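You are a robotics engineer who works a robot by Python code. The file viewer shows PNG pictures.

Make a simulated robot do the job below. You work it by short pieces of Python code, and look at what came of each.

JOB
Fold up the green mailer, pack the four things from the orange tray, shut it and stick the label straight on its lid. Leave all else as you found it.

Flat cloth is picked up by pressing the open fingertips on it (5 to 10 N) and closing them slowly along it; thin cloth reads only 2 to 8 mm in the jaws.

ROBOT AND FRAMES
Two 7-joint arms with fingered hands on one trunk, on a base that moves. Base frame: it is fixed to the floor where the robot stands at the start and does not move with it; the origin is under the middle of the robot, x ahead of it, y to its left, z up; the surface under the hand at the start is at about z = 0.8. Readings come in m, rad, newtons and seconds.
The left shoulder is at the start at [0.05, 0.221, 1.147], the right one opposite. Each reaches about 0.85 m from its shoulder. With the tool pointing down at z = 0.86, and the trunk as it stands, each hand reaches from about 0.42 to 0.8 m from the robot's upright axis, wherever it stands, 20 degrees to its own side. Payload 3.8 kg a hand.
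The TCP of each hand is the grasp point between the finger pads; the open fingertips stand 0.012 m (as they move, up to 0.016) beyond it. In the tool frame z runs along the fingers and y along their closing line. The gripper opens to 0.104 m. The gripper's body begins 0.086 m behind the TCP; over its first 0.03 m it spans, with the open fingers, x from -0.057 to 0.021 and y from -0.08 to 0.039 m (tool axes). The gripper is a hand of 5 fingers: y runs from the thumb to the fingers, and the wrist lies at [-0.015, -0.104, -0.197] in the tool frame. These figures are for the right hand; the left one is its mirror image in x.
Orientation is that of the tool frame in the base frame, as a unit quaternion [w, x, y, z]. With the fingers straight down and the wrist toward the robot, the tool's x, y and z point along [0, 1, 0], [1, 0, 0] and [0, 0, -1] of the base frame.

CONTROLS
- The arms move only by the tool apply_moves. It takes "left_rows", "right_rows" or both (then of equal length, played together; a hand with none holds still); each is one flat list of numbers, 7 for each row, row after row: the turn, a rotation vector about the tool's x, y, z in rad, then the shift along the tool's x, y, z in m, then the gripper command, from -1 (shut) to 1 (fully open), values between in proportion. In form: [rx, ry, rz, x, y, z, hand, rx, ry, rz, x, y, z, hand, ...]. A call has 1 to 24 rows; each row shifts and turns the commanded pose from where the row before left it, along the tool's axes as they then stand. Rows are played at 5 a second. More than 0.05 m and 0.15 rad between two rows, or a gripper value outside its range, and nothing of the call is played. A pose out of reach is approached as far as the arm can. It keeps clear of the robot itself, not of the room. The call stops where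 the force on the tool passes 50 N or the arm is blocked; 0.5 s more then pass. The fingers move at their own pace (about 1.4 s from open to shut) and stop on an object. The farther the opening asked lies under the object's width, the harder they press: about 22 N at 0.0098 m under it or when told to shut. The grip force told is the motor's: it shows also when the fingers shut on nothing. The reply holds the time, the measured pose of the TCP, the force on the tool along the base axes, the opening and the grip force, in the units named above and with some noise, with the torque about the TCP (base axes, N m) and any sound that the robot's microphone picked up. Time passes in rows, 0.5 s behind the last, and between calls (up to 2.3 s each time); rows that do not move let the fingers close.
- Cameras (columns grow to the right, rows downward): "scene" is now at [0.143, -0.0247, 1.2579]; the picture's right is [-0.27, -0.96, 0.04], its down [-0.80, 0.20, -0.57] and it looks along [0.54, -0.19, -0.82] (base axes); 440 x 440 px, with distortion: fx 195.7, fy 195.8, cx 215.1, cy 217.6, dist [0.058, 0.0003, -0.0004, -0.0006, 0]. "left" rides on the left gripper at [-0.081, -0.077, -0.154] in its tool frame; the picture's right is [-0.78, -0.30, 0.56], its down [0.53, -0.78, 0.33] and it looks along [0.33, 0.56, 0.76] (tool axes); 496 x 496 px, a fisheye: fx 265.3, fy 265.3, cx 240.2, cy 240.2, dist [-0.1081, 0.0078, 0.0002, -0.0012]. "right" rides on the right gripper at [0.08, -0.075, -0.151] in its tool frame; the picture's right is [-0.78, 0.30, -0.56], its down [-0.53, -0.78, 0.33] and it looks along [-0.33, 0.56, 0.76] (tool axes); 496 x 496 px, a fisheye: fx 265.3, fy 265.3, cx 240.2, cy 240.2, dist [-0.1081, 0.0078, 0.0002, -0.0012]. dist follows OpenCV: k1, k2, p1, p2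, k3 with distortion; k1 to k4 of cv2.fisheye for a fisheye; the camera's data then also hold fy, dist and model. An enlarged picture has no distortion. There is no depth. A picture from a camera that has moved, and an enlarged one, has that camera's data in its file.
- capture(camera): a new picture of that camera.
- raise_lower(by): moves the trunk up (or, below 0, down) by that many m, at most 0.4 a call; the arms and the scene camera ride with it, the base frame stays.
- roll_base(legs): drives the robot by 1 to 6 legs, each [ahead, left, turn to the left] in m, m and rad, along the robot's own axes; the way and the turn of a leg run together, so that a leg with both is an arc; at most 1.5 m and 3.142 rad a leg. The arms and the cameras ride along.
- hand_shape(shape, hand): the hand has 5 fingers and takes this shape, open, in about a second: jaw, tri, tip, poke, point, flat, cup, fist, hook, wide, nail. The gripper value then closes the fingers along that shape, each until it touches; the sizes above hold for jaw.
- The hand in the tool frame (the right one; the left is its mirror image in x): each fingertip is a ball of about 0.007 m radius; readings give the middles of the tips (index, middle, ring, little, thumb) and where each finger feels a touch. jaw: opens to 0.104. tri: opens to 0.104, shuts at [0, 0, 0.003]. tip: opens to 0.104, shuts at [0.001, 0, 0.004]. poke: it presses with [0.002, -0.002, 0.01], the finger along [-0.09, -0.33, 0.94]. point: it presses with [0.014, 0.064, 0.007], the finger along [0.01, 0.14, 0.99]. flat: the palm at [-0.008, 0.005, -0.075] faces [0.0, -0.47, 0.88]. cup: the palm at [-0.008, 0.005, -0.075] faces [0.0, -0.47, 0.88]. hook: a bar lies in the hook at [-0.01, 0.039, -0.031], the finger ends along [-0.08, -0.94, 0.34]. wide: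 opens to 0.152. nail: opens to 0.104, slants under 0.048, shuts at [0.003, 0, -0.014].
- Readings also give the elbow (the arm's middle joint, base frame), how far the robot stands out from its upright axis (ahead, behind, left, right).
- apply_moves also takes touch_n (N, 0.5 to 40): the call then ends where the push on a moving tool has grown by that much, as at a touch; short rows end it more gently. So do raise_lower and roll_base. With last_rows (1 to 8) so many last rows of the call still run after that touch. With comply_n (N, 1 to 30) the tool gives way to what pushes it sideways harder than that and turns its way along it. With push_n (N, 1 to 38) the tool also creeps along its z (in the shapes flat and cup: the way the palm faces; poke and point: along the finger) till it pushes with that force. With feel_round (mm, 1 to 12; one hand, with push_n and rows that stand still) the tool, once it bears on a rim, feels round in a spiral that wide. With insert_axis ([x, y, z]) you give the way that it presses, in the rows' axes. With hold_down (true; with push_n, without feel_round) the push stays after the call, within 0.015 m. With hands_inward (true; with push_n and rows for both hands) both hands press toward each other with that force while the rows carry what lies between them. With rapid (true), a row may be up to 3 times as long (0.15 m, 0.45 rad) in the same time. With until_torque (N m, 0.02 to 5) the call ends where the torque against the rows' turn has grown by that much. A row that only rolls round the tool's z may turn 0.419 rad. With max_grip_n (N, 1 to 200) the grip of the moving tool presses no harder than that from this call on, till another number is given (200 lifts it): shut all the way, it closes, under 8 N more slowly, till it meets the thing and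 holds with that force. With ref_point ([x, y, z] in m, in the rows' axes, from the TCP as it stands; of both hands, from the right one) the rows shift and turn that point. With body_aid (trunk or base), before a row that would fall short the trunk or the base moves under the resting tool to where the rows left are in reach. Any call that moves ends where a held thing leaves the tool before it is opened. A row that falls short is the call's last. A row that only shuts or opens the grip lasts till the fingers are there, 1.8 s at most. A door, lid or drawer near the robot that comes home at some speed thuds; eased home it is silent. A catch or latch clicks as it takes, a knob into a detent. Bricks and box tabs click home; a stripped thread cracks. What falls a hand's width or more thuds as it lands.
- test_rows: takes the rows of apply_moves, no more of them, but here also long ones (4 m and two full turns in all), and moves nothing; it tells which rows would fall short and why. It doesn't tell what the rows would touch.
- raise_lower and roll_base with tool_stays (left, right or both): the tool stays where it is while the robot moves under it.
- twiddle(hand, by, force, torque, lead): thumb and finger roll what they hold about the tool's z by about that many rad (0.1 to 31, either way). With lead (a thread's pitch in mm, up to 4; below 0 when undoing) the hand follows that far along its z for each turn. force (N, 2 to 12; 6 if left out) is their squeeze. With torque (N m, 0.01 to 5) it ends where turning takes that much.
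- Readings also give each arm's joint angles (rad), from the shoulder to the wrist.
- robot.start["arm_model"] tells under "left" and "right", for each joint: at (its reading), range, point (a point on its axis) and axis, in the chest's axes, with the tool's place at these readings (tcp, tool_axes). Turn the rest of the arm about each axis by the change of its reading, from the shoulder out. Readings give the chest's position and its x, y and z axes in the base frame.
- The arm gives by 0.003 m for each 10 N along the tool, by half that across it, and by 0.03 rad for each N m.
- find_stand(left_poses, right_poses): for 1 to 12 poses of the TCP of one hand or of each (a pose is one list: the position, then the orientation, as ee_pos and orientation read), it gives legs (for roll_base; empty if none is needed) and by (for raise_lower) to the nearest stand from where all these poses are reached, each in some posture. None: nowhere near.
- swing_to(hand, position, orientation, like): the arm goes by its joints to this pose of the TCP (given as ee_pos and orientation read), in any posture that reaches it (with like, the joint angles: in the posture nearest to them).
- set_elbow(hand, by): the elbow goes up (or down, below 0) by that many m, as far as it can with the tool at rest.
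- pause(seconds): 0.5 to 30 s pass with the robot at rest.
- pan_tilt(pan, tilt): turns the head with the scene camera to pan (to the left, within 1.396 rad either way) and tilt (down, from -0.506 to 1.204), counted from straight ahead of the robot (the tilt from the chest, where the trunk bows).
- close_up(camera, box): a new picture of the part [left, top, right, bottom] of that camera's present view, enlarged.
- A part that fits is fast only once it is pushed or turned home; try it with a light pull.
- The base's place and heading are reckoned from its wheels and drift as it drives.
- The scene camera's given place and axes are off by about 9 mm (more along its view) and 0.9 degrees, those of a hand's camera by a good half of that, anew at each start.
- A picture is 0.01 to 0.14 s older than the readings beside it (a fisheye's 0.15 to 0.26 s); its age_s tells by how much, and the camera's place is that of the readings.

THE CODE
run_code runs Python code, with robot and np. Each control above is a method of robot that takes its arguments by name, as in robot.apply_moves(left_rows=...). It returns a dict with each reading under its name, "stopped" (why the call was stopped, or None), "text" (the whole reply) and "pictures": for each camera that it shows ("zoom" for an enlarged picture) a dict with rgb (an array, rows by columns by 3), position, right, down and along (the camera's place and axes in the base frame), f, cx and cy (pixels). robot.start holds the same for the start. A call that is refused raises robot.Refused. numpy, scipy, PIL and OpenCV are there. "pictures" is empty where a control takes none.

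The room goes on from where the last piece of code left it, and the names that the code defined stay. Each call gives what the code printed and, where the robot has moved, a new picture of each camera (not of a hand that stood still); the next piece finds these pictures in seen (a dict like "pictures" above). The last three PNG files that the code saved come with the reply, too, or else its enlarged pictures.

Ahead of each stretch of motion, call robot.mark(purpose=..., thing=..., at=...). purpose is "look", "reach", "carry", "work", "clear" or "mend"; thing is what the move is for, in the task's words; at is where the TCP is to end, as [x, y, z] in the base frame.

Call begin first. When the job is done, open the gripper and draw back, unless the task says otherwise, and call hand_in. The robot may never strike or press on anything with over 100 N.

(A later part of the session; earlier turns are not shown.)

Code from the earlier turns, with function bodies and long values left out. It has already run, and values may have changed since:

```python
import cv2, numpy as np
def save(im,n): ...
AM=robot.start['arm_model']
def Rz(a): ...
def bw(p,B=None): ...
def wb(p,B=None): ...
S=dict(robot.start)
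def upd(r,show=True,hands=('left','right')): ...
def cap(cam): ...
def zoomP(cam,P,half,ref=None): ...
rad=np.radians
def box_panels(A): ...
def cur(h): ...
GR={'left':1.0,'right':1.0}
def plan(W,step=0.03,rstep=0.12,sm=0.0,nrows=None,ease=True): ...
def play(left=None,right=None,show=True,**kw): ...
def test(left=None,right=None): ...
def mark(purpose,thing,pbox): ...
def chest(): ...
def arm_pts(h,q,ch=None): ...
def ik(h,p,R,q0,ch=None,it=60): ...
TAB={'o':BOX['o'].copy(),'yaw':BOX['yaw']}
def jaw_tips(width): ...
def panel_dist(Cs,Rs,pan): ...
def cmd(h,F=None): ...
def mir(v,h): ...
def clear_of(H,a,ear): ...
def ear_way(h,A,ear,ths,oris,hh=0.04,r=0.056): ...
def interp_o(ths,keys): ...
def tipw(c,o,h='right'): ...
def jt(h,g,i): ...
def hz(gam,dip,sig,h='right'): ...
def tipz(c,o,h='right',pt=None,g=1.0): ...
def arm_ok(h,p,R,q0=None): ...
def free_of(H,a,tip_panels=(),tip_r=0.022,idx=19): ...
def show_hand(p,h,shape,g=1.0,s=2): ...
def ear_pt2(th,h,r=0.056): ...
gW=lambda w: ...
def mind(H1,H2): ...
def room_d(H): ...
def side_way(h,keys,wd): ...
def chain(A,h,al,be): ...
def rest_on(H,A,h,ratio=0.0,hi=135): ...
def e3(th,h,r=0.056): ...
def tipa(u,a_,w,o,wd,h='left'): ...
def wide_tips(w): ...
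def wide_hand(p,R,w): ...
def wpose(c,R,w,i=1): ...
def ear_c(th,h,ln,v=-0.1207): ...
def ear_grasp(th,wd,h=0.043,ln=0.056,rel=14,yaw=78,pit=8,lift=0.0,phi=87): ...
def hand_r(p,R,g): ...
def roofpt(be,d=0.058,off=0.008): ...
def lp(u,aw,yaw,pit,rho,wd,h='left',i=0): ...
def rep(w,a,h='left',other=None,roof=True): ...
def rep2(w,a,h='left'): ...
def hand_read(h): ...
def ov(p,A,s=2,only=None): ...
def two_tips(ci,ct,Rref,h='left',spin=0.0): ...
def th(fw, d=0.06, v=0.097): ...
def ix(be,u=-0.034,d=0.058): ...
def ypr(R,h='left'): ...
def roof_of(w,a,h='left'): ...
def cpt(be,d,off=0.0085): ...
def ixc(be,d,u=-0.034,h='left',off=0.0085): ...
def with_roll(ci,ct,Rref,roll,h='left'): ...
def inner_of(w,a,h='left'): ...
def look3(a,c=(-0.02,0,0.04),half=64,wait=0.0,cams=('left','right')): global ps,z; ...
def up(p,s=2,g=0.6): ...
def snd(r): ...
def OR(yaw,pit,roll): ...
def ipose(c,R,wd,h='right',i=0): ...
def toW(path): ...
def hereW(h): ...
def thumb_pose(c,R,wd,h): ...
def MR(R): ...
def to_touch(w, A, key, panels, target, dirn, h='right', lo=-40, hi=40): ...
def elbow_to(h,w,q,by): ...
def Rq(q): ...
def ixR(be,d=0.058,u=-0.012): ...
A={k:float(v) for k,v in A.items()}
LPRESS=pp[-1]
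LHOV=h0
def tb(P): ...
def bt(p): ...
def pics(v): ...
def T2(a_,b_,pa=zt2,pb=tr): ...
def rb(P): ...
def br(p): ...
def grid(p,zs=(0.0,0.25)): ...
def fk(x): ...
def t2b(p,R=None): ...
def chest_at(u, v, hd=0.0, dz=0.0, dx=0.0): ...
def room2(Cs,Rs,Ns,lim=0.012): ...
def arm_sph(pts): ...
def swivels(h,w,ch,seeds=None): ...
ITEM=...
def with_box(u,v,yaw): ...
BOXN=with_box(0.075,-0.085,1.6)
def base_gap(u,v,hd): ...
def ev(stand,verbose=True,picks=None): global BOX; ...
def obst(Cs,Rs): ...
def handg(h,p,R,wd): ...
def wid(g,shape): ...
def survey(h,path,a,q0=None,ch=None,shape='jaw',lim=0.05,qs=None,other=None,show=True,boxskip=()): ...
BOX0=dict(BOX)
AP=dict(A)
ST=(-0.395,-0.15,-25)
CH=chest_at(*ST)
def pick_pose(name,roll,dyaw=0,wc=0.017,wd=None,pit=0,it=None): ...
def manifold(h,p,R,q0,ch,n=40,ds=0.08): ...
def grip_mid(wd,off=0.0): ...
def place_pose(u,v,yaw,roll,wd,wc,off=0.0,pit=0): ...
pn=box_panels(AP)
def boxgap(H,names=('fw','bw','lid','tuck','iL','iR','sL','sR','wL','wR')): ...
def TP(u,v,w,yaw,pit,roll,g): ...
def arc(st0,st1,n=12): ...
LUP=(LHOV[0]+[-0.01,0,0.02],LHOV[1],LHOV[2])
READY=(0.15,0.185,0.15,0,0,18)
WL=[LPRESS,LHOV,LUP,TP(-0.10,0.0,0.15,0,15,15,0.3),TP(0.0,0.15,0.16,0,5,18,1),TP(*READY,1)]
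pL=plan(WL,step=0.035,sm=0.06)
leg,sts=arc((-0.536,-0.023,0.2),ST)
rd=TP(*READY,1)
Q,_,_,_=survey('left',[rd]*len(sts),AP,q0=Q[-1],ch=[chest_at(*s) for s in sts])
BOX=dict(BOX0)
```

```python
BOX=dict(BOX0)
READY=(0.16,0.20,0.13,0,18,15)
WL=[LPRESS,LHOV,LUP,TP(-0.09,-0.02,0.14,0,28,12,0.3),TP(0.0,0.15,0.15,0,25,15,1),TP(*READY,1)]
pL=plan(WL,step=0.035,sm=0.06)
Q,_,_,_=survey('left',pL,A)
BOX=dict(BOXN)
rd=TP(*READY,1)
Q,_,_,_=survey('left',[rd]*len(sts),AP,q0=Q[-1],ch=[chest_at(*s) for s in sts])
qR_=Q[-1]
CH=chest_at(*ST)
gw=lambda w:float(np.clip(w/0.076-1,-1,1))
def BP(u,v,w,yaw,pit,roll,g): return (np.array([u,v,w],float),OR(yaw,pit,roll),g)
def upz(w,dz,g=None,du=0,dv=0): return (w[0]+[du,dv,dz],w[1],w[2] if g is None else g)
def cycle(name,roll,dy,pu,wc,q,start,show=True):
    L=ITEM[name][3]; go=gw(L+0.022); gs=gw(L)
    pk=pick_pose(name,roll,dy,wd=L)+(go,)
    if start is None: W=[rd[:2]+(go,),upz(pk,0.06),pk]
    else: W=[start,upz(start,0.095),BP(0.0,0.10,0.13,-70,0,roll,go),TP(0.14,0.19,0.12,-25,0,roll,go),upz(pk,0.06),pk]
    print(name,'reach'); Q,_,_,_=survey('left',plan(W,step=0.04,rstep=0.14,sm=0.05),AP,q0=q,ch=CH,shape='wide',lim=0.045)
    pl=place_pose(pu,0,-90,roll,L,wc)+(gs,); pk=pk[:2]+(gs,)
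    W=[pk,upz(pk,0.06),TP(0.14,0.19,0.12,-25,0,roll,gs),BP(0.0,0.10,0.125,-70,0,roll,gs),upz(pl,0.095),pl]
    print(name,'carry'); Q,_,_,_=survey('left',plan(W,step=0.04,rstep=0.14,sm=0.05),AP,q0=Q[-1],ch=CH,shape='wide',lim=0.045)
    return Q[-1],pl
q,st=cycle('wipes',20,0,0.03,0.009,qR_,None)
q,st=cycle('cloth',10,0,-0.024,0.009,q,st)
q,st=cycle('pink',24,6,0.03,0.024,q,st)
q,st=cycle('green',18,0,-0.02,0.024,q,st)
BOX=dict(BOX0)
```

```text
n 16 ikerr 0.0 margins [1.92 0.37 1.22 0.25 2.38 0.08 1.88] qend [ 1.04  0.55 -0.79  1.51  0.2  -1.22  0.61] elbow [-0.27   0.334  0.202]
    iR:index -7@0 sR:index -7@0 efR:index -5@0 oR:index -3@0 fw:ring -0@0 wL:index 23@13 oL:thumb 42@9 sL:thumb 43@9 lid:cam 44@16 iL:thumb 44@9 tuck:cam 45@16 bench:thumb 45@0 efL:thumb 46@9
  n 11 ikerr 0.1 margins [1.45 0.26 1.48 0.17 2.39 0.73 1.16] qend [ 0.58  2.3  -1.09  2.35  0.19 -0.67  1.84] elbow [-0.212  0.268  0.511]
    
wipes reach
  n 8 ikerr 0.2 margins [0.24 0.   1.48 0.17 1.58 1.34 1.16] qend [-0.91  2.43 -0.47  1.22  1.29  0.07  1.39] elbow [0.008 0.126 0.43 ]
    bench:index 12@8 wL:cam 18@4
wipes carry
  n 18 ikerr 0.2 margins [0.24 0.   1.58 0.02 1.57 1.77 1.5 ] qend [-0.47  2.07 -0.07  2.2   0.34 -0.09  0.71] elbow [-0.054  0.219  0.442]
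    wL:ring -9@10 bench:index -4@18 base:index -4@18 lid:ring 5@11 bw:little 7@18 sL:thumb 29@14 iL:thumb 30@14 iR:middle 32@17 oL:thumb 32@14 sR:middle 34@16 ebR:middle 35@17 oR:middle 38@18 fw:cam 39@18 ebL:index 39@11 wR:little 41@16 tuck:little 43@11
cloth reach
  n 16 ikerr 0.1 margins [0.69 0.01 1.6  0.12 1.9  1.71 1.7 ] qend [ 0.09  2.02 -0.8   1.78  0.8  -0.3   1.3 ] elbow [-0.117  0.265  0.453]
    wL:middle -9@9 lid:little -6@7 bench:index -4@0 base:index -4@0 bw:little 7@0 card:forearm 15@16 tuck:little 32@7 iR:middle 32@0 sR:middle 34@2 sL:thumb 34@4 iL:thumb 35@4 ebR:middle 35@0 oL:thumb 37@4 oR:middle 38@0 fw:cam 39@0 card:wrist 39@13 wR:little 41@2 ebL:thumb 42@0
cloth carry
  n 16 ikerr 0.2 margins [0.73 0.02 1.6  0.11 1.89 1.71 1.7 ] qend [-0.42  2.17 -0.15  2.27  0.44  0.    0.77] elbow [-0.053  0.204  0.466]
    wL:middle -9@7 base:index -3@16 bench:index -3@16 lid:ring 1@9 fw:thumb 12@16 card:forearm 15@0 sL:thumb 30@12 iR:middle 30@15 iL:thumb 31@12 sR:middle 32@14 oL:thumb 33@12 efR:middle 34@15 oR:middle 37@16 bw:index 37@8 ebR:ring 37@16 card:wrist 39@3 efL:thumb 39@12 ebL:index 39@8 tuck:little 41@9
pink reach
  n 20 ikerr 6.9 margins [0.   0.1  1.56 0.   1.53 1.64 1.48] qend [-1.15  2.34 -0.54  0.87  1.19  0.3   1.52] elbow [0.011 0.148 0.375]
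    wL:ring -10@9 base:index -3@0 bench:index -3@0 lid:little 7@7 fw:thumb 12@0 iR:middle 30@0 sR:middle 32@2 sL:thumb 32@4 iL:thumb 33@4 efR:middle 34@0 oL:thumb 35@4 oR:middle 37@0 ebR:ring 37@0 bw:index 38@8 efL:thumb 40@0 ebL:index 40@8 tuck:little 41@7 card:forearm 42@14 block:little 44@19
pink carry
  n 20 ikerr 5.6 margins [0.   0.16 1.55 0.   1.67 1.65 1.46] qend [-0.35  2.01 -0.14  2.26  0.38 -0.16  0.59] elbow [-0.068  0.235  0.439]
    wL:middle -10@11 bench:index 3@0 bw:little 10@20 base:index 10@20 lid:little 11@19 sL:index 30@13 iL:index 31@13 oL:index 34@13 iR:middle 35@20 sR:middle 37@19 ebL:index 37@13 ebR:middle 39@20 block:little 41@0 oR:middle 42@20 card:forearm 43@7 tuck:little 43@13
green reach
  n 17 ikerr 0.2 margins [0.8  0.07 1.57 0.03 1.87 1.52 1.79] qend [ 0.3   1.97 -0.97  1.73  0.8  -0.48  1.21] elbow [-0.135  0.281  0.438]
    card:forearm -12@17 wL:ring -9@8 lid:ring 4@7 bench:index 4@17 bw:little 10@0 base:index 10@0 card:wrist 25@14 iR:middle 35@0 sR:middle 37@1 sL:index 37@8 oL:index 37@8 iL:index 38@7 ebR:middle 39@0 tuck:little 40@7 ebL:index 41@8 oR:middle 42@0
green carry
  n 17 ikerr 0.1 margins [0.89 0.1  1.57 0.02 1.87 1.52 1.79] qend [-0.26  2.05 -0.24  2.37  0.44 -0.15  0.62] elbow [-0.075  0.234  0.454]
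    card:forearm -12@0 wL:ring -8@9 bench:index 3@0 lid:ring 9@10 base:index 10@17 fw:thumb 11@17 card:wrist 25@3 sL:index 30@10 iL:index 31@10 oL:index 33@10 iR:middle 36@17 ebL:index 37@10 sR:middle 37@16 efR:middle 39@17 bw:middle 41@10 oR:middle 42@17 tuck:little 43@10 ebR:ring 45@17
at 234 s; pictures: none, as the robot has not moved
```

```python
BOX=dict(BOXN)
def vias(roll,g):   # tray -> box
    return [TP(0.135,0.21,0.105,-15,0,min(roll,12),g),BP(0.01,0.215,0.115,-45,0,3,g),BP(0.0,0.10,0.12,-75,0,3,g)]
def cycle(name,roll,dy,pu,wc,q,start,show=True):
    L=ITEM[name][3]; go=gw(L+0.022); gs=gw(L)
    pk=pick_pose(name,roll,dy,wd=L)+(go,); res=[]
    if start is None: W=[rd[:2]+(go,),upz(pk,0.06),pk]
    else: W=[start,upz(start,0.06),BP(start[0][0]*0.6,0.0,0.115,-88,0,8,go)]+vias(roll,go)[::-1]+[upz(pk,0.06),pk]
    if show: print(name,'reach')
    o=survey('left',plan(W,step=0.04,rstep=0.14,sm=0.05),AP,q0=q,ch=CH,shape='wide',lim=0.035,show=show); res.append(o)
    pl=place_pose(pu,0,-90,roll,L,wc)+(gs,); pk=pk[:2]+(gs,)
    W=[pk,upz(pk,0.06)]+vias(roll,gs)+[BP(pl[0][0]*0.6,0.0,0.115,-88,0,8,gs),upz(pl,0.06),pl]
    if show: print(name,'carry')
    o=survey('left',plan(W,step=0.04,rstep=0.14,sm=0.05),AP,q0=o[0][-1],ch=CH,shape='wide',lim=0.035,show=show); res.append(o)
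    return o[0][-1],pl,res
READY=(0.17,0.21,0.11,0,8,15); rd=TP(*READY,1)
M=manifold('left',rd[0],rd[1],[-0.04,0.64,0.74,2.26,0.41,-1.78,0.04],CH,n=8,ds=0.2)
for q0 in M:
    q,st,r1=cycle('wipes',20,0,0.03,0.009,q0,None,False)
    q,st,r2=cycle('cloth',10,0,-0.024,0.009,q,st,False)
    rs=r1+r2
    print(q0.round(2),tb(bw(arm_pts('left',q0,CH)[2][3])),'card %.0f bench %.0f ik %.1f'%(min(o[1]['card/a'][0] for o in rs)*1000,min(o[1]['bench/a'][0] for o in rs)*1000,max(o[2] for o in rs)*1000),np.min([o[3] for o in rs],0).round(2))
BOX=dict(BOX0)
```

```text
[ 0.73 -0.16  1.11  2.21 -0.21 -1.56 -0.98] [-0.107 -0.062  0.111] card 28 bench 56 ik 16.9 [0.39 0.   0.   0.17 1.3  0.   0.  ]
[ 0.62 -0.1   1.05  2.21 -0.14 -1.58 -0.86] [-0.123 -0.036  0.093] card 28 bench 30 ik 0.1 [1.06 0.31 1.45 0.17 1.75 0.   1.84]
[ 0.51 -0.03  0.99  2.21 -0.06 -1.6  -0.74] [-0.14  -0.007  0.079] card 28 bench 27 ik 0.1 [1.06 0.37 1.48 0.17 1.75 0.   1.84]
[ 0.4   0.05  0.94  2.21  0.02 -1.6  -0.63] [-0.157  0.024  0.07 ] card 28 bench 24 ik 0.1 [1.06 0.45 1.52 0.17 1.75 0.   1.84]
[ 0.29  0.13  0.9   2.21  0.1  -1.59 -0.51] [-0.174  0.057  0.066] card 28 bench 26 ik 0.1 [1.06 0.53 1.54 0.17 1.75 0.   1.84]
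[ 0.19  0.21  0.86  2.21  0.18 -1.57 -0.39] [-0.19   0.091  0.067] card 28 bench 34 ik 0.1 [1.06 0.61 1.56 0.17 1.75 0.   1.84]
[ 0.09  0.3   0.84  2.21  0.25 -1.55 -0.27] [-0.205  0.124  0.073] card 28 bench 36 ik 0.1 [1.05 0.69 1.57 0.17 1.75 0.   1.84]
[-0.02  0.39  0.82  2.21  0.32 -1.51 -0.15] [-0.219  0.157  0.085] card 28 bench 51 ik 0.1 [1.01 0.79 1.57 0.17 1.64 0.13 1.93]
[-0.13  0.49  0.81  2.21  0.39 -1.47 -0.04] [-0.231  0.189  0.101] card 25 bench 79 ik 0.1 [0.88 0.89 1.56 0.17 1.52 0.27 2.02]
[-0.24  0.58  0.82  2.21  0.46 -1.42  0.07] [-0.241  0.218  0.122] card 13 bench 103 ik 0.1 [0.71 0.98 1.53 0.17 1.41 0.4  2.13]
[-0.36  0.67  0.84  2.21  0.51 -1.37  0.18] [-0.249  0.244  0.146] card 3 bench 129 ik 0.1 [0.56 1.05 1.49 0.17 1.32 0.53 2.27]
[-0.48  0.75  0.87  2.21  0.56 -1.31  0.28] [-0.255  0.267  0.173] card -2 bench 153 ik 0.2 [0.51 1.09 1.48 0.17 1.28 0.6  2.38]
[-0.61  0.82  0.91  2.21  0.6  -1.25  0.38] [-0.258  0.285  0.201] card 3 bench 153 ik 0.2 [0.38 0.   1.51 0.17 1.61 0.76 1.78]
[-0.75  0.89  0.98  2.21  0.64 -1.19  0.47] [-0.259  0.299  0.229] card -2 bench 153 ik 0.2 [0.27 0.78 1.47 0.17 1.26 0.61 2.4 ]
[-0.9   0.95  1.05  2.21  0.66 -1.13  0.55] [-0.259  0.309  0.257] card 1 bench 153 ik 0.2 [0.12 0.83 1.4  0.17 1.2  0.73 2.4 ]
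[-1.04  0.99  1.13  2.21  0.68 -1.08  0.62] [-0.257  0.316  0.282] card -1 bench 153 ik 0.2 [0.   0.85 1.34 0.17 1.17 0.83 2.38]
[-1.15  1.01  1.2   2.21  0.7  -1.04  0.67] [-0.256  0.319  0.299] card -1 bench 153 ik 0.1 [0.   0.85 1.34 0.17 1.17 0.83 2.33]
at 234 s; pictures: none, as the robot has not moved
```

```python
BOX=dict(BOXN); rd=TP(*READY,1)
Qb,_,_,_=survey('left',[rd]*len(sts),AP,q0=[0.03,0.35,0.83,2.21,0.28,-1.53,-0.21],ch=[chest_at(*s) for s in sts[::-1]])
qpre=Qb[-1]
BOX=dict(BOX0); rd0=TP(*READY,1)
for q in manifold('left',rd0[0],rd0[1],qpre,chest(),n=6,ds=0.2):
    BOX=dict(BOX0); e0=tb(bw(arm_pts('left',q)[2][3]))
    BOX=dict(BOXN); Qf,b,_,_=survey('left',[rd]*len(sts),AP,q0=q,ch=[chest_at(*s) for s in sts],show=False)
    print(q.round(2),e0,'->',Qf[-1].round(2),tb(bw(arm_pts('left',Qf[-1],CH)[2][3])),'card %.0f'%(b['card/a'][0]*1000))
BOX=dict(BOX0)
for mid1,mid2 in (((-0.09,-0.02,0.14,0,28,12),(0.0,0.15,0.15,0,25,15)),((-0.08,-0.02,0.13,-20,15,12),(0.02,0.16,0.12,-20,10,12)),((-0.08,-0.02,0.13,20,15,12),(0.02,0.16,0.12,20,10,12)),((-0.06,-0.02,0.125,0,10,10),(0.02,0.16,0.12,0,8,10))):
    WL=[LPRESS,LHOV,LUP,TP(*mid1,0.3),TP(*mid2,1),TP(*READY,1)]
    Q,_,_,_=survey('left',plan(WL,step=0.035,sm=0.06),A,lim=0.03)
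```

```text
n 11 ikerr 0.0 margins [1.19 0.52 1.74 0.31 2.57 0.47 2.79] qend [ 0.93  0.12 -0.22  1.3  -0.1  -1.31  0.08] elbow [-0.26   0.226  0.162]
    
[ 0.99 -0.4   0.45  1.3  -0.63 -1.14 -0.38] [-0.264  0.097  0.185] -> [ 0.64 -0.11  1.06  2.21 -0.15 -1.58 -0.88] [-0.12  -0.041  0.096] card 72
[ 0.96 -0.35  0.37  1.3  -0.58 -1.17 -0.33] [-0.264  0.109  0.178] -> [ 0.57 -0.07  1.02  2.21 -0.1  -1.59 -0.81] [-0.13  -0.024  0.086] card 72
[ 0.93 -0.26  0.25  1.3  -0.49 -1.21 -0.25] [-0.264  0.13   0.168] -> [ 0.46  0.01  0.96  2.21 -0.02 -1.6  -0.69] [-0.148  0.007  0.074] card 72
[ 0.92 -0.17  0.13  1.3  -0.39 -1.24 -0.17] [-0.264  0.154  0.161] -> [ 0.34  0.09  0.91  2.21  0.06 -1.6  -0.56] [-0.166  0.041  0.067] card 72
[ 0.91 -0.07  0.01  1.3  -0.29 -1.27 -0.09] [-0.263  0.178  0.158] -> [ 0.23  0.18  0.87  2.21  0.15 -1.58 -0.43] [-0.184  0.078  0.066] card 72
[ 0.91  0.02 -0.1   1.3  -0.2  -1.29 -0.  ] [-0.262  0.202  0.158] -> [ 0.11  0.28  0.84  2.21  0.24 -1.55 -0.29] [-0.202  0.117  0.071] card 72
[ 0.93  0.12 -0.22  1.3  -0.1  -1.31  0.09] [-0.26   0.226  0.162] -> [-0.02  0.39  0.82  2.21  0.32 -1.51 -0.15] [-0.219  0.157  0.084] card 72
[ 0.95  0.2  -0.33  1.3   0.   -1.31  0.17] [-0.258  0.249  0.169] -> [-0.15  0.51  0.81  2.21  0.41 -1.46 -0.01] [-0.234  0.197  0.106] card 69
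[ 0.99  0.29 -0.46  1.3   0.1  -1.31  0.26] [-0.256  0.27   0.179] -> [-0.31  0.63  0.83  2.21  0.49 -1.39  0.14] [-0.246  0.234  0.136] card 61
[ 1.04  0.37 -0.58  1.3   0.19 -1.29  0.34] [-0.254  0.289  0.192] -> [-0.48  0.75  0.87  2.21  0.56 -1.31  0.28] [-0.255  0.267  0.174] card 56
[ 1.09  0.44 -0.71  1.3   0.28 -1.28  0.42] [-0.251  0.305  0.207] -> [-0.57  0.8   0.9   2.21  0.59 -1.27  0.35] [-0.257  0.28   0.193] card 54
[ 1.16  0.5  -0.84  1.3   0.37 -1.25  0.5 ] [-0.249  0.319  0.224] -> [ 0.57  2.22 -1.02  2.21  0.62 -0.6   1.42] [-0.196  0.276  0.493] card 54
[ 1.24  0.55 -0.98  1.3   0.45 -1.22  0.57] [-0.246  0.33   0.242] -> [ 0.75  2.16 -1.12  2.21  0.67 -0.66  1.27] [-0.21   0.293  0.467] card 54
  n 16 ikerr 0.0 margins [1.84 0.37 1.22 0.25 2.38 0.08 1.88] qend [ 1.13  0.47 -0.78  1.3   0.33 -1.26  0.46] elbow [-0.25   0.313  0.217]
    iR:index -7@0 sR:index -7@0 efR:index -5@0 oR:index -3@0 fw:ring -0@0 wL:cam 20@16 lid:cam 21@16 tuck:cam 24@16
  n 16 ikerr 0.1 margins [1.86 0.37 1.22 0.27 2.36 0.13 1.88] qend [ 1.1   0.45 -0.73  1.3   0.29 -1.27  0.43] elbow [-0.251  0.307  0.209]
    iR:index -7@0 sR:index -7@0 efR:index -5@0 oR:index -3@0 fw:ring -0@0 wL:index 12@12 lid:cam 21@16 tuck:cam 24@16
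  n 16 ikerr 0.0 margins [1.74 0.27 1.22 0.54 2.13 0.   1.88] qend [ 0.95  0.18 -0.3   1.3  -0.03 -1.31  0.15] elbow [-0.259  0.242  0.167]
    iR:index -7@0 sR:index -7@0 efR:index -5@0 oR:index -3@0 fw:ring -0@0 wL:cam 20@16 lid:cam 21@16 tuck:cam 24@16 sL:thumb 26@9 iL:thumb 27@9 oL:thumb 28@9
  n 16 ikerr 0.0 margins [1.89 0.37 1.22 0.44 2.38 0.1  1.88] qend [ 1.06  0.39 -0.62  1.3   0.22 -1.29  0.37] elbow [-0.253  0.294  0.197]
    iR:index -7@0 sR:index -7@0 efR:index -5@0 oR:index -3@0 fw:ring -0@0 wL:cam 20@16 lid:cam 21@16 tuck:cam 24@16
at 234 s; pictures: none, as the robot has not moved
```

```python
BOX=dict(BOX0)
pr,Rr_=cur('right'); c0=cmd('right',1.4*np.array(S['right_ft_force'])); print(c0[0],pr,GR)
def toN(p,R): return wb(bw(p,BOXN)),Rz(BOXN['yaw']-BOX['yaw'])@R
st_=(c0[0],c0[1],-1.0); un_=(pr+[0,0,0.001],Rr_,-1.0); en_=toN(pr+[0,0,0.001],Rr_)+(-1.0,)
pR=[st_,st_,st_]+plan([st_,un_],nrows=2,ease=False)[1:]+plan([un_,en_],nrows=9)[1:]
WL=[LPRESS,LHOV,LUP,TP(-0.08,-0.02,0.135,10,15,12,0.3),TP(0.02,0.16,0.125,10,10,12,1),TP(*READY,1)]
pL=[LPRESS]+plan([LPRESS,LHOV],nrows=2,ease=False)[1:]+plan(WL[1:],step=0.036,sm=0.06)[1:]
print(len(pL),len(pR))
survey('right',pR,A,shape='wide',boxskip=tuple(box_panels(A)),lim=0.06)
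HR=[handg('right',w[0],w[1],0.011) for w in pR+[pR[-1]]*10]
survey('left',pL,A,other=HR,lim=0.03)
test(left=pL,right=pR)
```

```text
[-0.008 -0.115  0.024] [-0.009 -0.116  0.032] {'left': np.float64(-0.32692307692307687), 'right': -1.0}
18 14
  n 13 ikerr 0.2 margins [1.66 1.   1.34 0.89 1.44 0.71 0.87] qend [ 1.31  0.6  -1.17  0.97 -1.28  1.3   1.65] elbow [-0.247 -0.386  0.256]
    bench:index 8@0 white:thumb 47@13
  n 17 ikerr 0.1 margins [1.82 0.36 1.22 0.45 2.38 0.   1.88] qend [ 0.99  0.3  -0.47  1.3   0.11 -1.31  0.26] elbow [-0.256  0.271  0.18 ]
    iR:index -7@0 sR:index -7@0 efR:index -5@0 oR:index -3@0 fw:ring -0@0 other:middle 6@0 wL:cam 20@17 lid:cam 21@17 tuck:cam 24@17
TEST 17 rows: every row is in reach
left fingertips at the last pose, as now bent (base frame): [[0.729, -0.03, 0.908], [0.732, -0.014, 0.912], [0.737, 0.001, 0.92], [0.74, 0.011, 0.935], [0.682, -0.006, 0.904]]
right fingertips at the last pose, as now bent (base frame): [[0.462, -0.353, 0.826], [0.477, -0.358, 0.829], [0.491, -0.363, 0.834], [0.505, -0.368, 0.846], [0.46, -0.373, 0.829]]
at 234 s; pictures: scene
```

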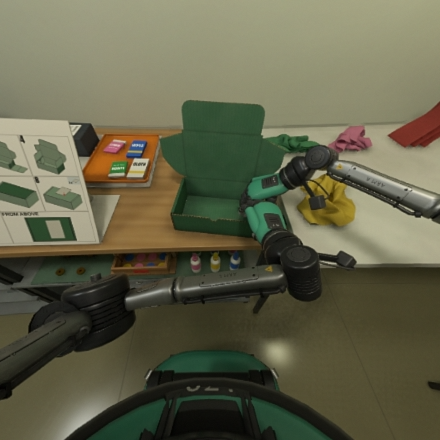

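```python
WL=[LPRESS,LHOV,LUP,TP(-0.08,-0.02,0.135,10,22,12,0.3),TP(0.02,0.16,0.125,10,16,12,1),TP(*READY,1)]
pL=[LPRESS]+plan([LPRESS,LHOV],nrows=2,ease=False)[1:]+plan(WL[1:],step=0.036,sm=0.06)[1:]
survey('left',pL,A,other=HR,lim=0.03)
mark('carry','green mailer',en_[0])
r=play(left=pL,right=pR); snd(r)
print(r['text'])
```

```text
n 17 ikerr 0.1 margins [1.87 0.36 1.22 0.4  2.38 0.   1.88] qend [ 1.05  0.39 -0.62  1.3   0.22 -1.29  0.36] elbow [-0.253  0.294  0.196]
    iR:index -7@0 sR:index -7@0 efR:index -5@0 oR:index -3@0 fw:ring -0@0 other:middle 6@0 wL:cam 20@17 lid:cam 21@17 tuck:cam 24@17 sL:thumb 27@10 iL:thumb 28@10 oL:thumb 28@10
t 238.7 stopped: None
  left box [0.142 0.262 0.109] F [ 0.634 -0.572  0.7  ] w 0.0986 gf 0.1 q [1.04, 0.38, -0.593, 1.312, 0.195, -1.306, 0.356]
  right box [ 0.087 -0.157  0.034] F [-3.048  0.448  7.   ] w 0.0107 gf 21.9 q [1.309, 0.602, -1.168, 0.974, -1.274, 1.314, 1.653]
  | right_touch: [[0.0051, 0.0079, 0.0045], [-0.0098, 0.0073, 0.0016], [-0.0266, 0.0063, -0.0006], [-0.0427, 0.0053, -0.0122], [0.0011, -0.0012, 0.0009]]
  | left joints allow a turn about the tool's z of: [1.222, -1.396]
  | right joints allow a turn about the tool's z of: [0.873, -0.524]
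  err left [-0.094  0.689 -1.   ] mm 0.5 deg
  err right [0.061 1.427 1.4  ] mm 0.9 deg
SOUND []
time_s: 238.7
left_ee_pos: [0.7057, -0.0162, 0.909]
left_orientation: [-0.019, 0.809, 0.569, 0.147]
left_ft_force: [0.3, -0.8, 0.7]
left_torque: [-0.01, 0.01, -0.01]
left_gripper_width: 0.0986
left_finger_force: 0.1
left_shape: jaw
left_fingertips: [[-0.0058, 0.059, 0.0029], [0.0109, 0.0586, 0.0043], [0.0277, 0.0589, 0.0002], [0.0421, 0.0533, -0.0179], [-0.0003, -0.0586, 0.0017]]
left_joint angles: [1.04, 0.38, -0.593, 1.312, 0.195, -1.306, 0.356]
left_elbow: [0.3413, 0.2122, 0.9897]
right_ee_pos: [0.4637, -0.363, 0.834]
right_orientation: [0.05, 0.138, 0.989, 0.009]
right_ft_force: [-2.5, 1.8, 7.0]
right_torque: [0.04, 0.0, 0.01]
right_gripper_width: 0.0107
right_finger_force: 21.9
right_shape: wide
right_fingertips: [[0.0047, 0.0125, 0.0036], [-0.0112, 0.0118, 0.003], [-0.0272, 0.0115, -0.0013], [-0.0424, 0.0102, -0.0113], [0.0013, -0.0062, 0.0017]]
right_touch: [[0.0051, 0.0079, 0.0045], [-0.0098, 0.0073, 0.0016], [-0.0266, 0.0063, -0.0006], [-0.0427, 0.0053, -0.0122], [0.0011, -0.0012, 0.0009]]
right_joint angles: [1.309, 0.602, -1.168, 0.974, -1.274, 1.314, 1.653]
right_elbow: [0.1056, -0.425, 1.0561]
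left joints allow a turn about the tool's z of: [1.222, -1.396]
right joints allow a turn about the tool's z of: [0.873, -0.524]
trunk travel left (down, up): [-0.224, 0.233]
robot x, y, heading: [-0.0371, 0.0216, -0.366]
stands out: [0.777, 0.368, 0.391, 0.435]
chest position: [-0.0247, 0.0168, 1.1508]
chest axes: [[0.9228, -0.3582, -0.1418], [0.3618, 0.9322, -0.0004], [0.1323, -0.0509, 0.9899]]
head pan, tilt: [-0.002, 0.749]
at 239 s; pictures: scene, right, left
```

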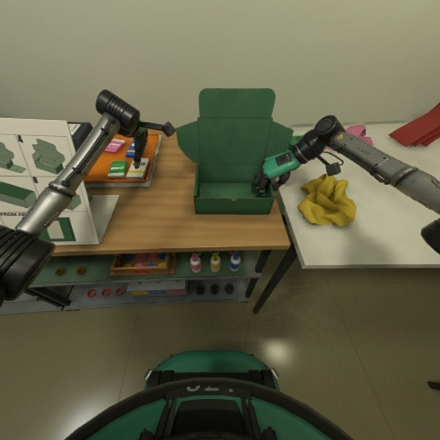

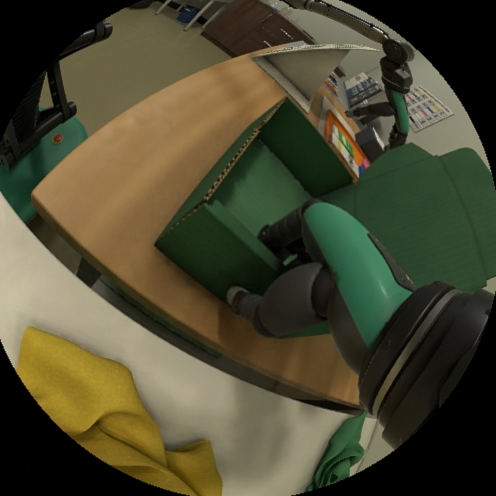

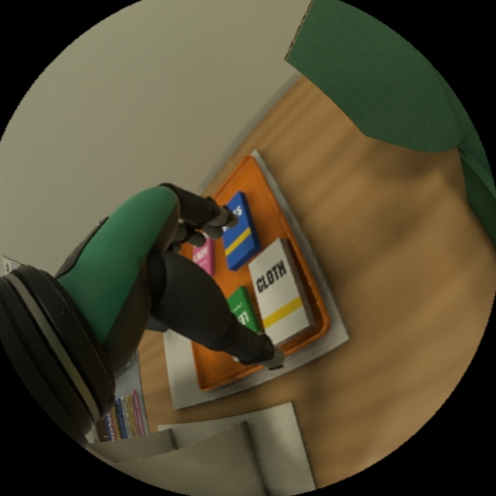

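```python
BOX=dict(BOXN)
ps={c:cap(c) for c in ('scene','left','right')}
zs=zoomP('scene',bw([0.0,0,0.1]),70,ps['scene'])
save(ov(zs,A),'a.png'); save(ov(ps['right'],A),'b.png')
zl=zoomP('left',bt([0.25,0.28,0.02]),110,ps['left']); save(up(zl),'c.png')
print(zs['rgb'].shape,zl['rgb'].shape)
```

```text
(440, 440, 3) (496, 496, 3)
at 239 s; pictures: a.png, b.png, c.png
```

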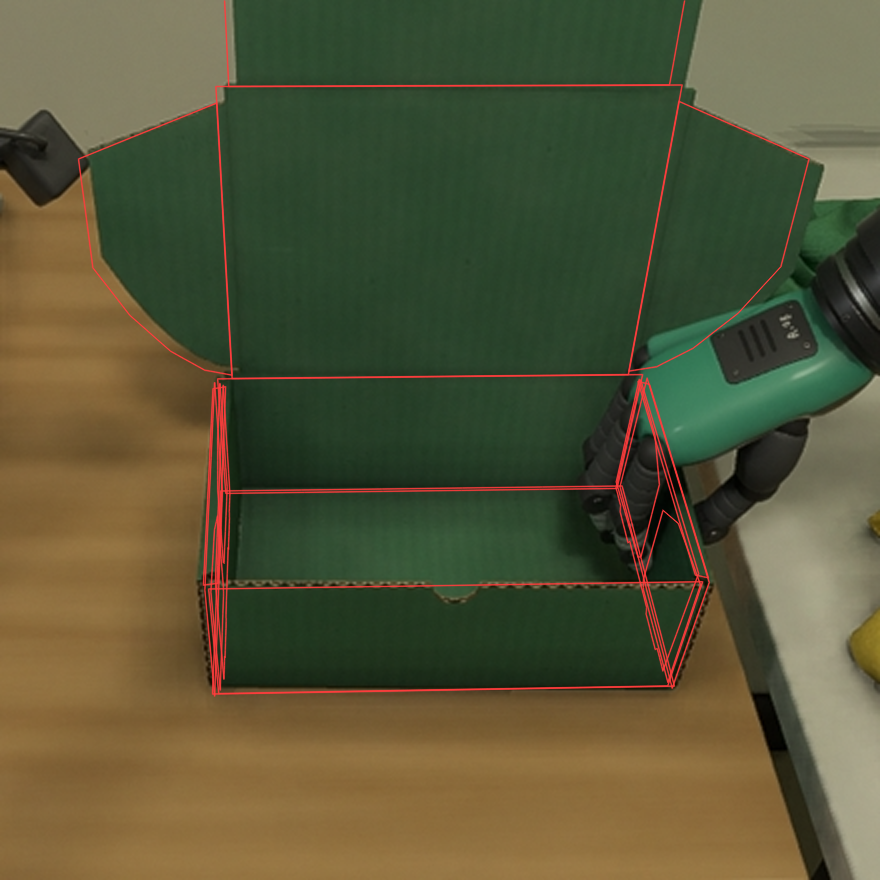

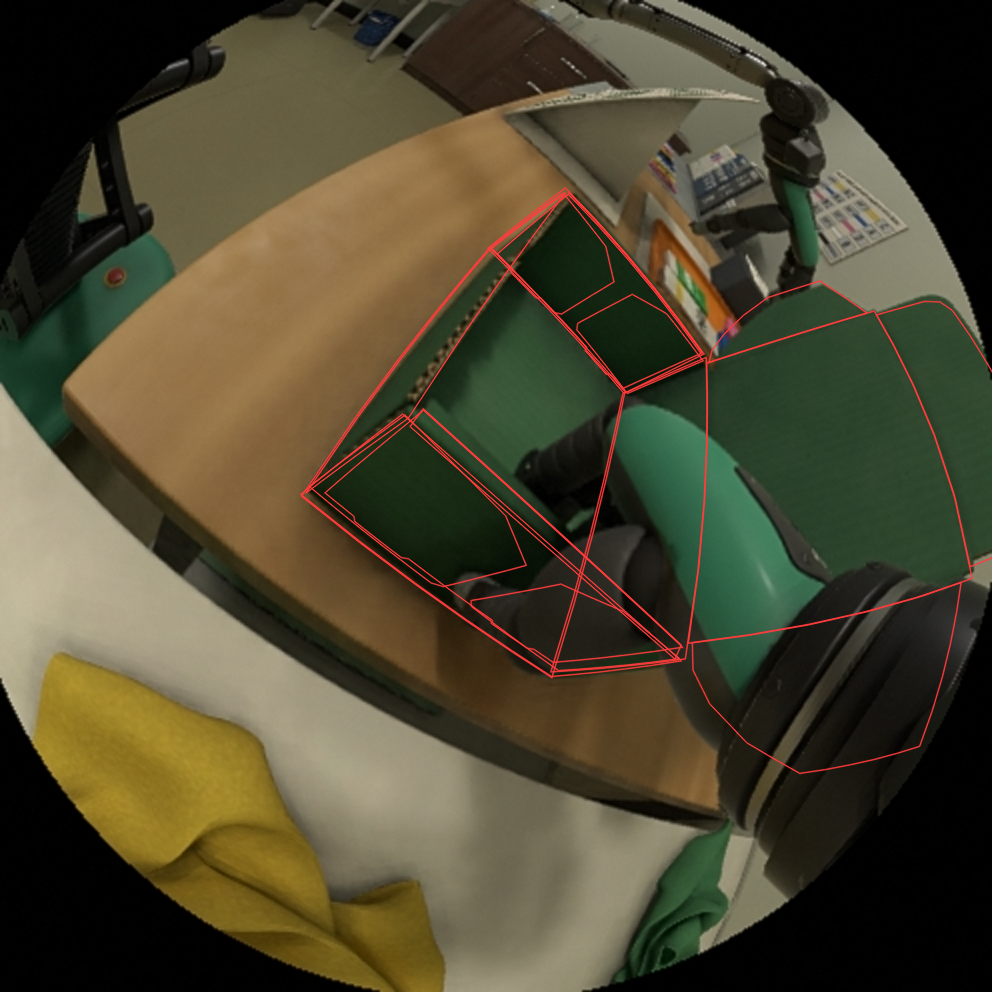

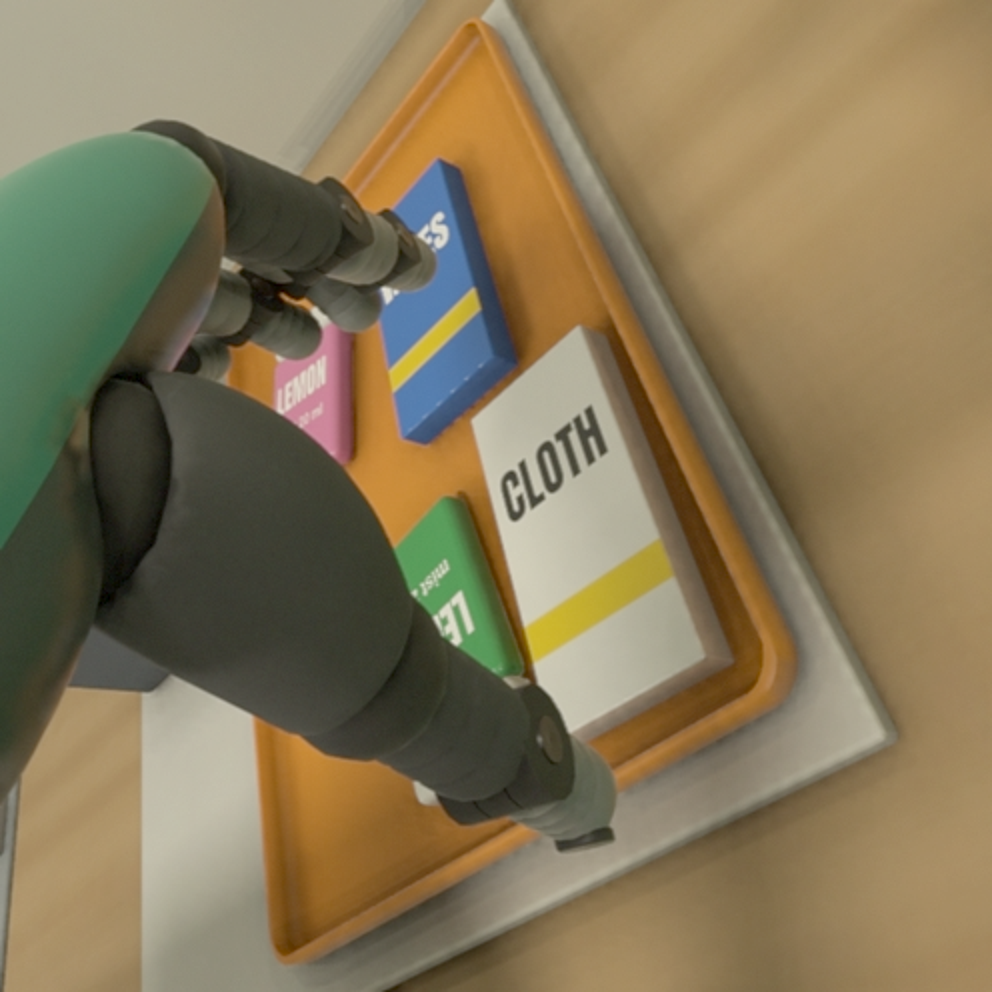

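```python
p0,R0_=cur('right'); c0=(p0+[0,0,-0.002],R0_,-1.0); go=gw(0.036)
pk_,Rk_=t2b(np.array([-0.07,-0.21,0.17]),np.eye(3))
W=[(c0[0],R0_,go),(p0+[0,0,0.06],R0_,go),(p0+[-0.04,0,0.115],R0_,go),(pk_,R0_,go)]
pR=[c0,(p0,R0_,go),(p0+[0,0,0.002],R0_,go)]+plan([(p0+[0,0,0.002],R0_,go)]+W[1:],step=0.035,sm=0.05)[1:]
survey('right',pR[1:],A,shape='wide',lim=0.04)
mark('clear','green mailer',pk_)
r=play(right=pR); snd(r)
if not r['stopped']:
    mark('reach','things in the orange tray',cur('left')[0])
    r=robot.set_elbow(hand='left',by=-0.029); upd(r); print(tb(S['left_elbow']))
```

```text
n 9 ikerr 0.0 margins [1.56 1.   1.4  0.69 1.59 0.6  0.91] qend [ 1.34  1.11 -1.06  1.82 -1.16  1.33  2.09] elbow [-0.337 -0.494  0.303]
    iR:middle 11@2 sR:middle 12@3 efR:index 15@2 ebR:middle 16@0 oR:thumb 16@0 bench:index 19@0 base:index 19@0 white:thumb 39@0 bw:little 40@0
t 241.8 stopped: None
  left box [0.104 0.292 0.108] F [-0.04  0.41  0.2 ] w 0.0986 gf 0.0 q [1.04, 0.38, -0.593, 1.314, 0.195, -1.309, 0.358]
  right box [-0.149 -0.124  0.168] F [-0.854  0.014  0.   ] w 0.0349 gf 0.0 q [1.326, 1.119, -1.058, 1.831, -1.169, 1.33, 2.091]
  | right joints allow a turn about the tool's z of: [0.698, -5.236]
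  err right [-0.949 -2.749 -2.   ] mm 0.4 deg
SOUND []
t 242.8 stopped: None
  left box [0.104 0.292 0.108] F [0.121 0.256 0.1  ] w 0.0986 gf 0.1 q [0.948, 0.202, -0.33, 1.312, -0.009, -1.323, 0.173]
  right box [-0.15  -0.124  0.168] F [-0.262  0.437  0.8  ] w 0.0349 gf 0.0 q [1.325, 1.117, -1.058, 1.829, -1.171, 1.33, 2.091]
[-0.253  0.248  0.166]
at 243 s; pictures: scene, right
```

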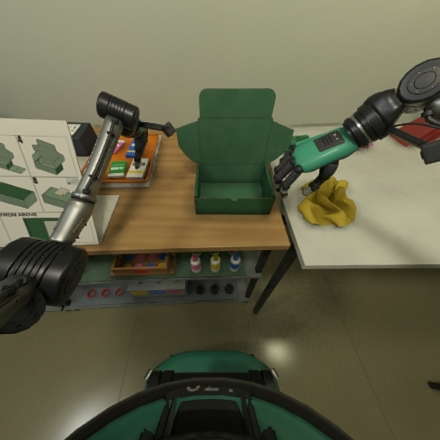

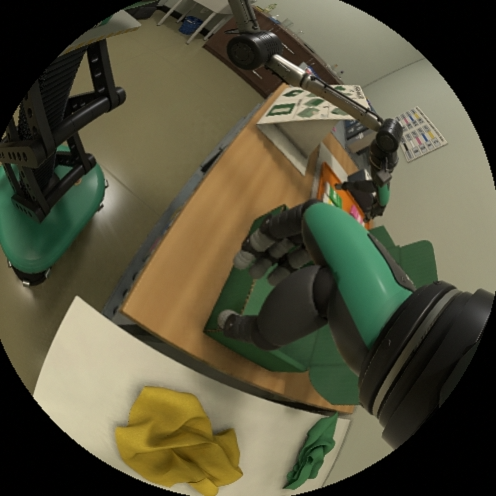

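```python
pre={c:cap(c) for c in ('scene','left','right')}
pre['zl']=zoomP('left',bt([0.25,0.28,0.02]),110,pre['left'])
pre['zs']=zoomP('scene',bw([0.0,0,0.1]),70,pre['scene'])
xb,yb,hb=S['robot x, y, heading']; s0=tuple(tb([xb,yb,0.8])[:2])+(np.degrees(hb-TAB['yaw']),)
ST=(-0.397,-0.15,-25); leg,sts=arc(s0,ST); print(leg)
mark('reach','things in the orange tray',cur('left')[0])
r=robot.roll_base(legs=[leg],tool_stays='left'); upd(r); print(r['text'])
xb,yb,hb=S['robot x, y, heading']; print(tb([xb,yb,0.8]),np.degrees(hb-TAB['yaw']),tb(S['left_elbow']))
```

```text
[0.16460016065928998, -0.09524984587910339, -0.4403733441602908]
t 247.3 stopped: None
  left box [0.104 0.29  0.108] F [ 0.767 -0.364 -0.1  ] w 0.0986 gf 0.1 q [-0.113, 0.478, 0.813, 2.203, 0.386, -1.48, -0.047]
  right box [-0.148 -0.432  0.167] F [-0.067  0.188  0.   ] w 0.0349 gf 0.0 q [1.325, 1.117, -1.058, 1.829, -1.171, 1.33, 2.091]
time_s: 247.3
left_ee_pos: [0.7055, -0.0195, 0.9082]
left_orientation: [-0.02, 0.812, 0.565, 0.145]
left_ft_force: [0.6, -0.6, -0.1]
left_torque: [-0.01, 0.01, -0.03]
left_gripper_width: 0.0986
left_finger_force: 0.1
left_shape: jaw
left_fingertips: [[-0.0058, 0.059, 0.0029], [0.0109, 0.0586, 0.0043], [0.0277, 0.0589, 0.0002], [0.0421, 0.0533, -0.0179], [-0.0003, -0.0586, 0.0017]]
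left_joint angles: [-0.113, 0.478, 0.813, 2.203, 0.386, -1.48, -0.047]
left_elbow: [0.326, 0.1015, 0.9003]
right_ee_pos: [0.226, -0.6154, 0.9666]
right_orientation: [0.051, 0.354, 0.934, -0.005]
right_ft_force: [0.0, 0.2, 0.0]
right_torque: [-0.02, -0.04, -0.03]
right_gripper_width: 0.0349
right_finger_force: 0.0
right_shape: wide
right_fingertips: [[0.0062, 0.0258, 0.0031], [-0.0109, 0.025, 0.0043], [-0.0278, 0.0264, -0.0006], [-0.0434, 0.0271, -0.0122], [-0.0004, -0.0259, 0.0028]]
right_joint angles: [1.325, 1.117, -1.058, 1.829, -1.171, 1.33, 2.091]
right_elbow: [-0.1659, -0.6155, 1.0998]
trunk travel left (down, up): [-0.224, 0.232]
robot x, y, heading: [0.046, -0.1493, -0.815]
stands out: [0.522, 0.352, 0.632, 0.546]
chest position: [0.0556, -0.1558, 1.1497]
chest axes: [[0.6779, -0.7212, -0.1421], [0.7286, 0.6849, -0.0003], [0.0976, -0.1033, 0.9898]]
head pan, tilt: [-0.002, 0.749]
[-0.397 -0.152  0.   ] -25.49427097092722 [-0.227  0.183  0.1  ]
at 247 s; pictures: scene, right, 807_zoom.png, 808_zoom.png
```

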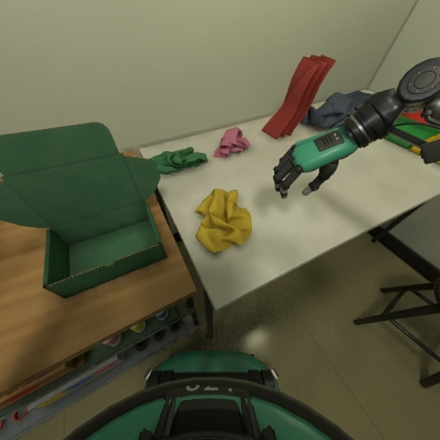

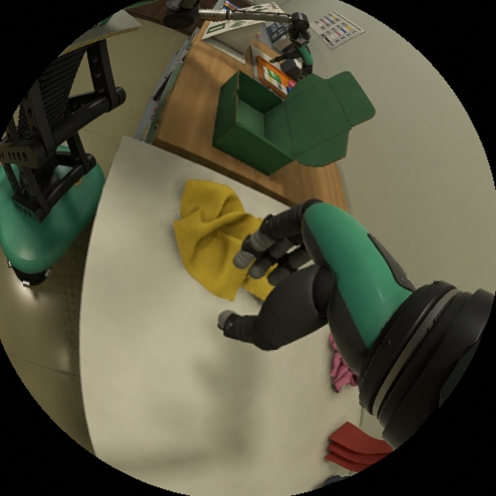

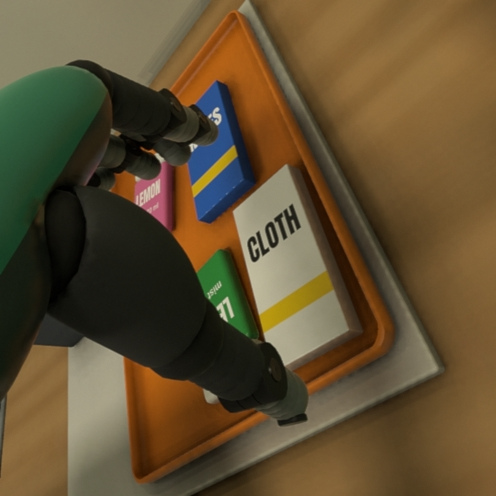

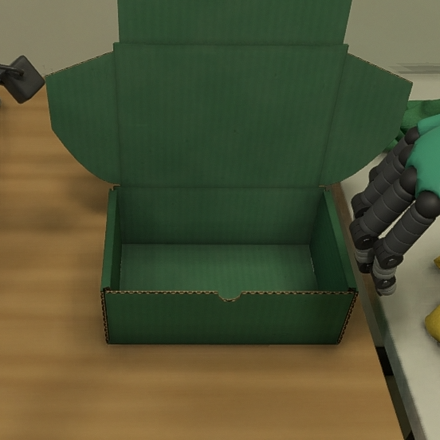

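```python
mark('look','things in the orange tray',cur('left')[0])
r=robot.pan_tilt(pan=0.85,tilt=0.72); upd(r,False)
mark('reach','things in the orange tray',cur('left')[0])
r=robot.hand_shape(shape='wide',hand='left'); upd(r); GR['left']=1.0
print(S['left_fingertips'],S['left_gripper_width'])
ps={c:cap(c) for c in ('scene','left')}
zl=zoomP('left',bt([0.25,0.28,0.02]),110,ps['left']); save(up(zl),'a.png')
zs=zoomP('scene',bt([0.27,0.32,0.02]),42,ps['scene']); save(up(zs),'b.png')
zb=zoomP('scene',bw([0.0,0,0.1]),85,ps['scene']); save(ov(zb,A),'c.png')
```

```text
t 249.7 stopped: None
  left box [0.104 0.289 0.108] F [-0.444  0.054 -0.1  ] w 0.1501 gf 0.1 q [-0.113, 0.478, 0.813, 2.203, 0.386, -1.48, -0.047]
  right box [-0.148 -0.433  0.166] F [-0.094 -0.034  0.1  ] w 0.0349 gf 0.0 q [1.325, 1.117, -1.058, 1.829, -1.171, 1.33, 2.091]
[[-0.0058, 0.0811, -0.0134], [0.011, 0.0816, -0.0115], [0.0277, 0.0787, -0.0125], [0.0444, 0.0738, -0.0337], [-0.0003, -0.0832, -0.014]] 0.1501
at 250 s; pictures: scene, left, a.png, b.png, c.png
```

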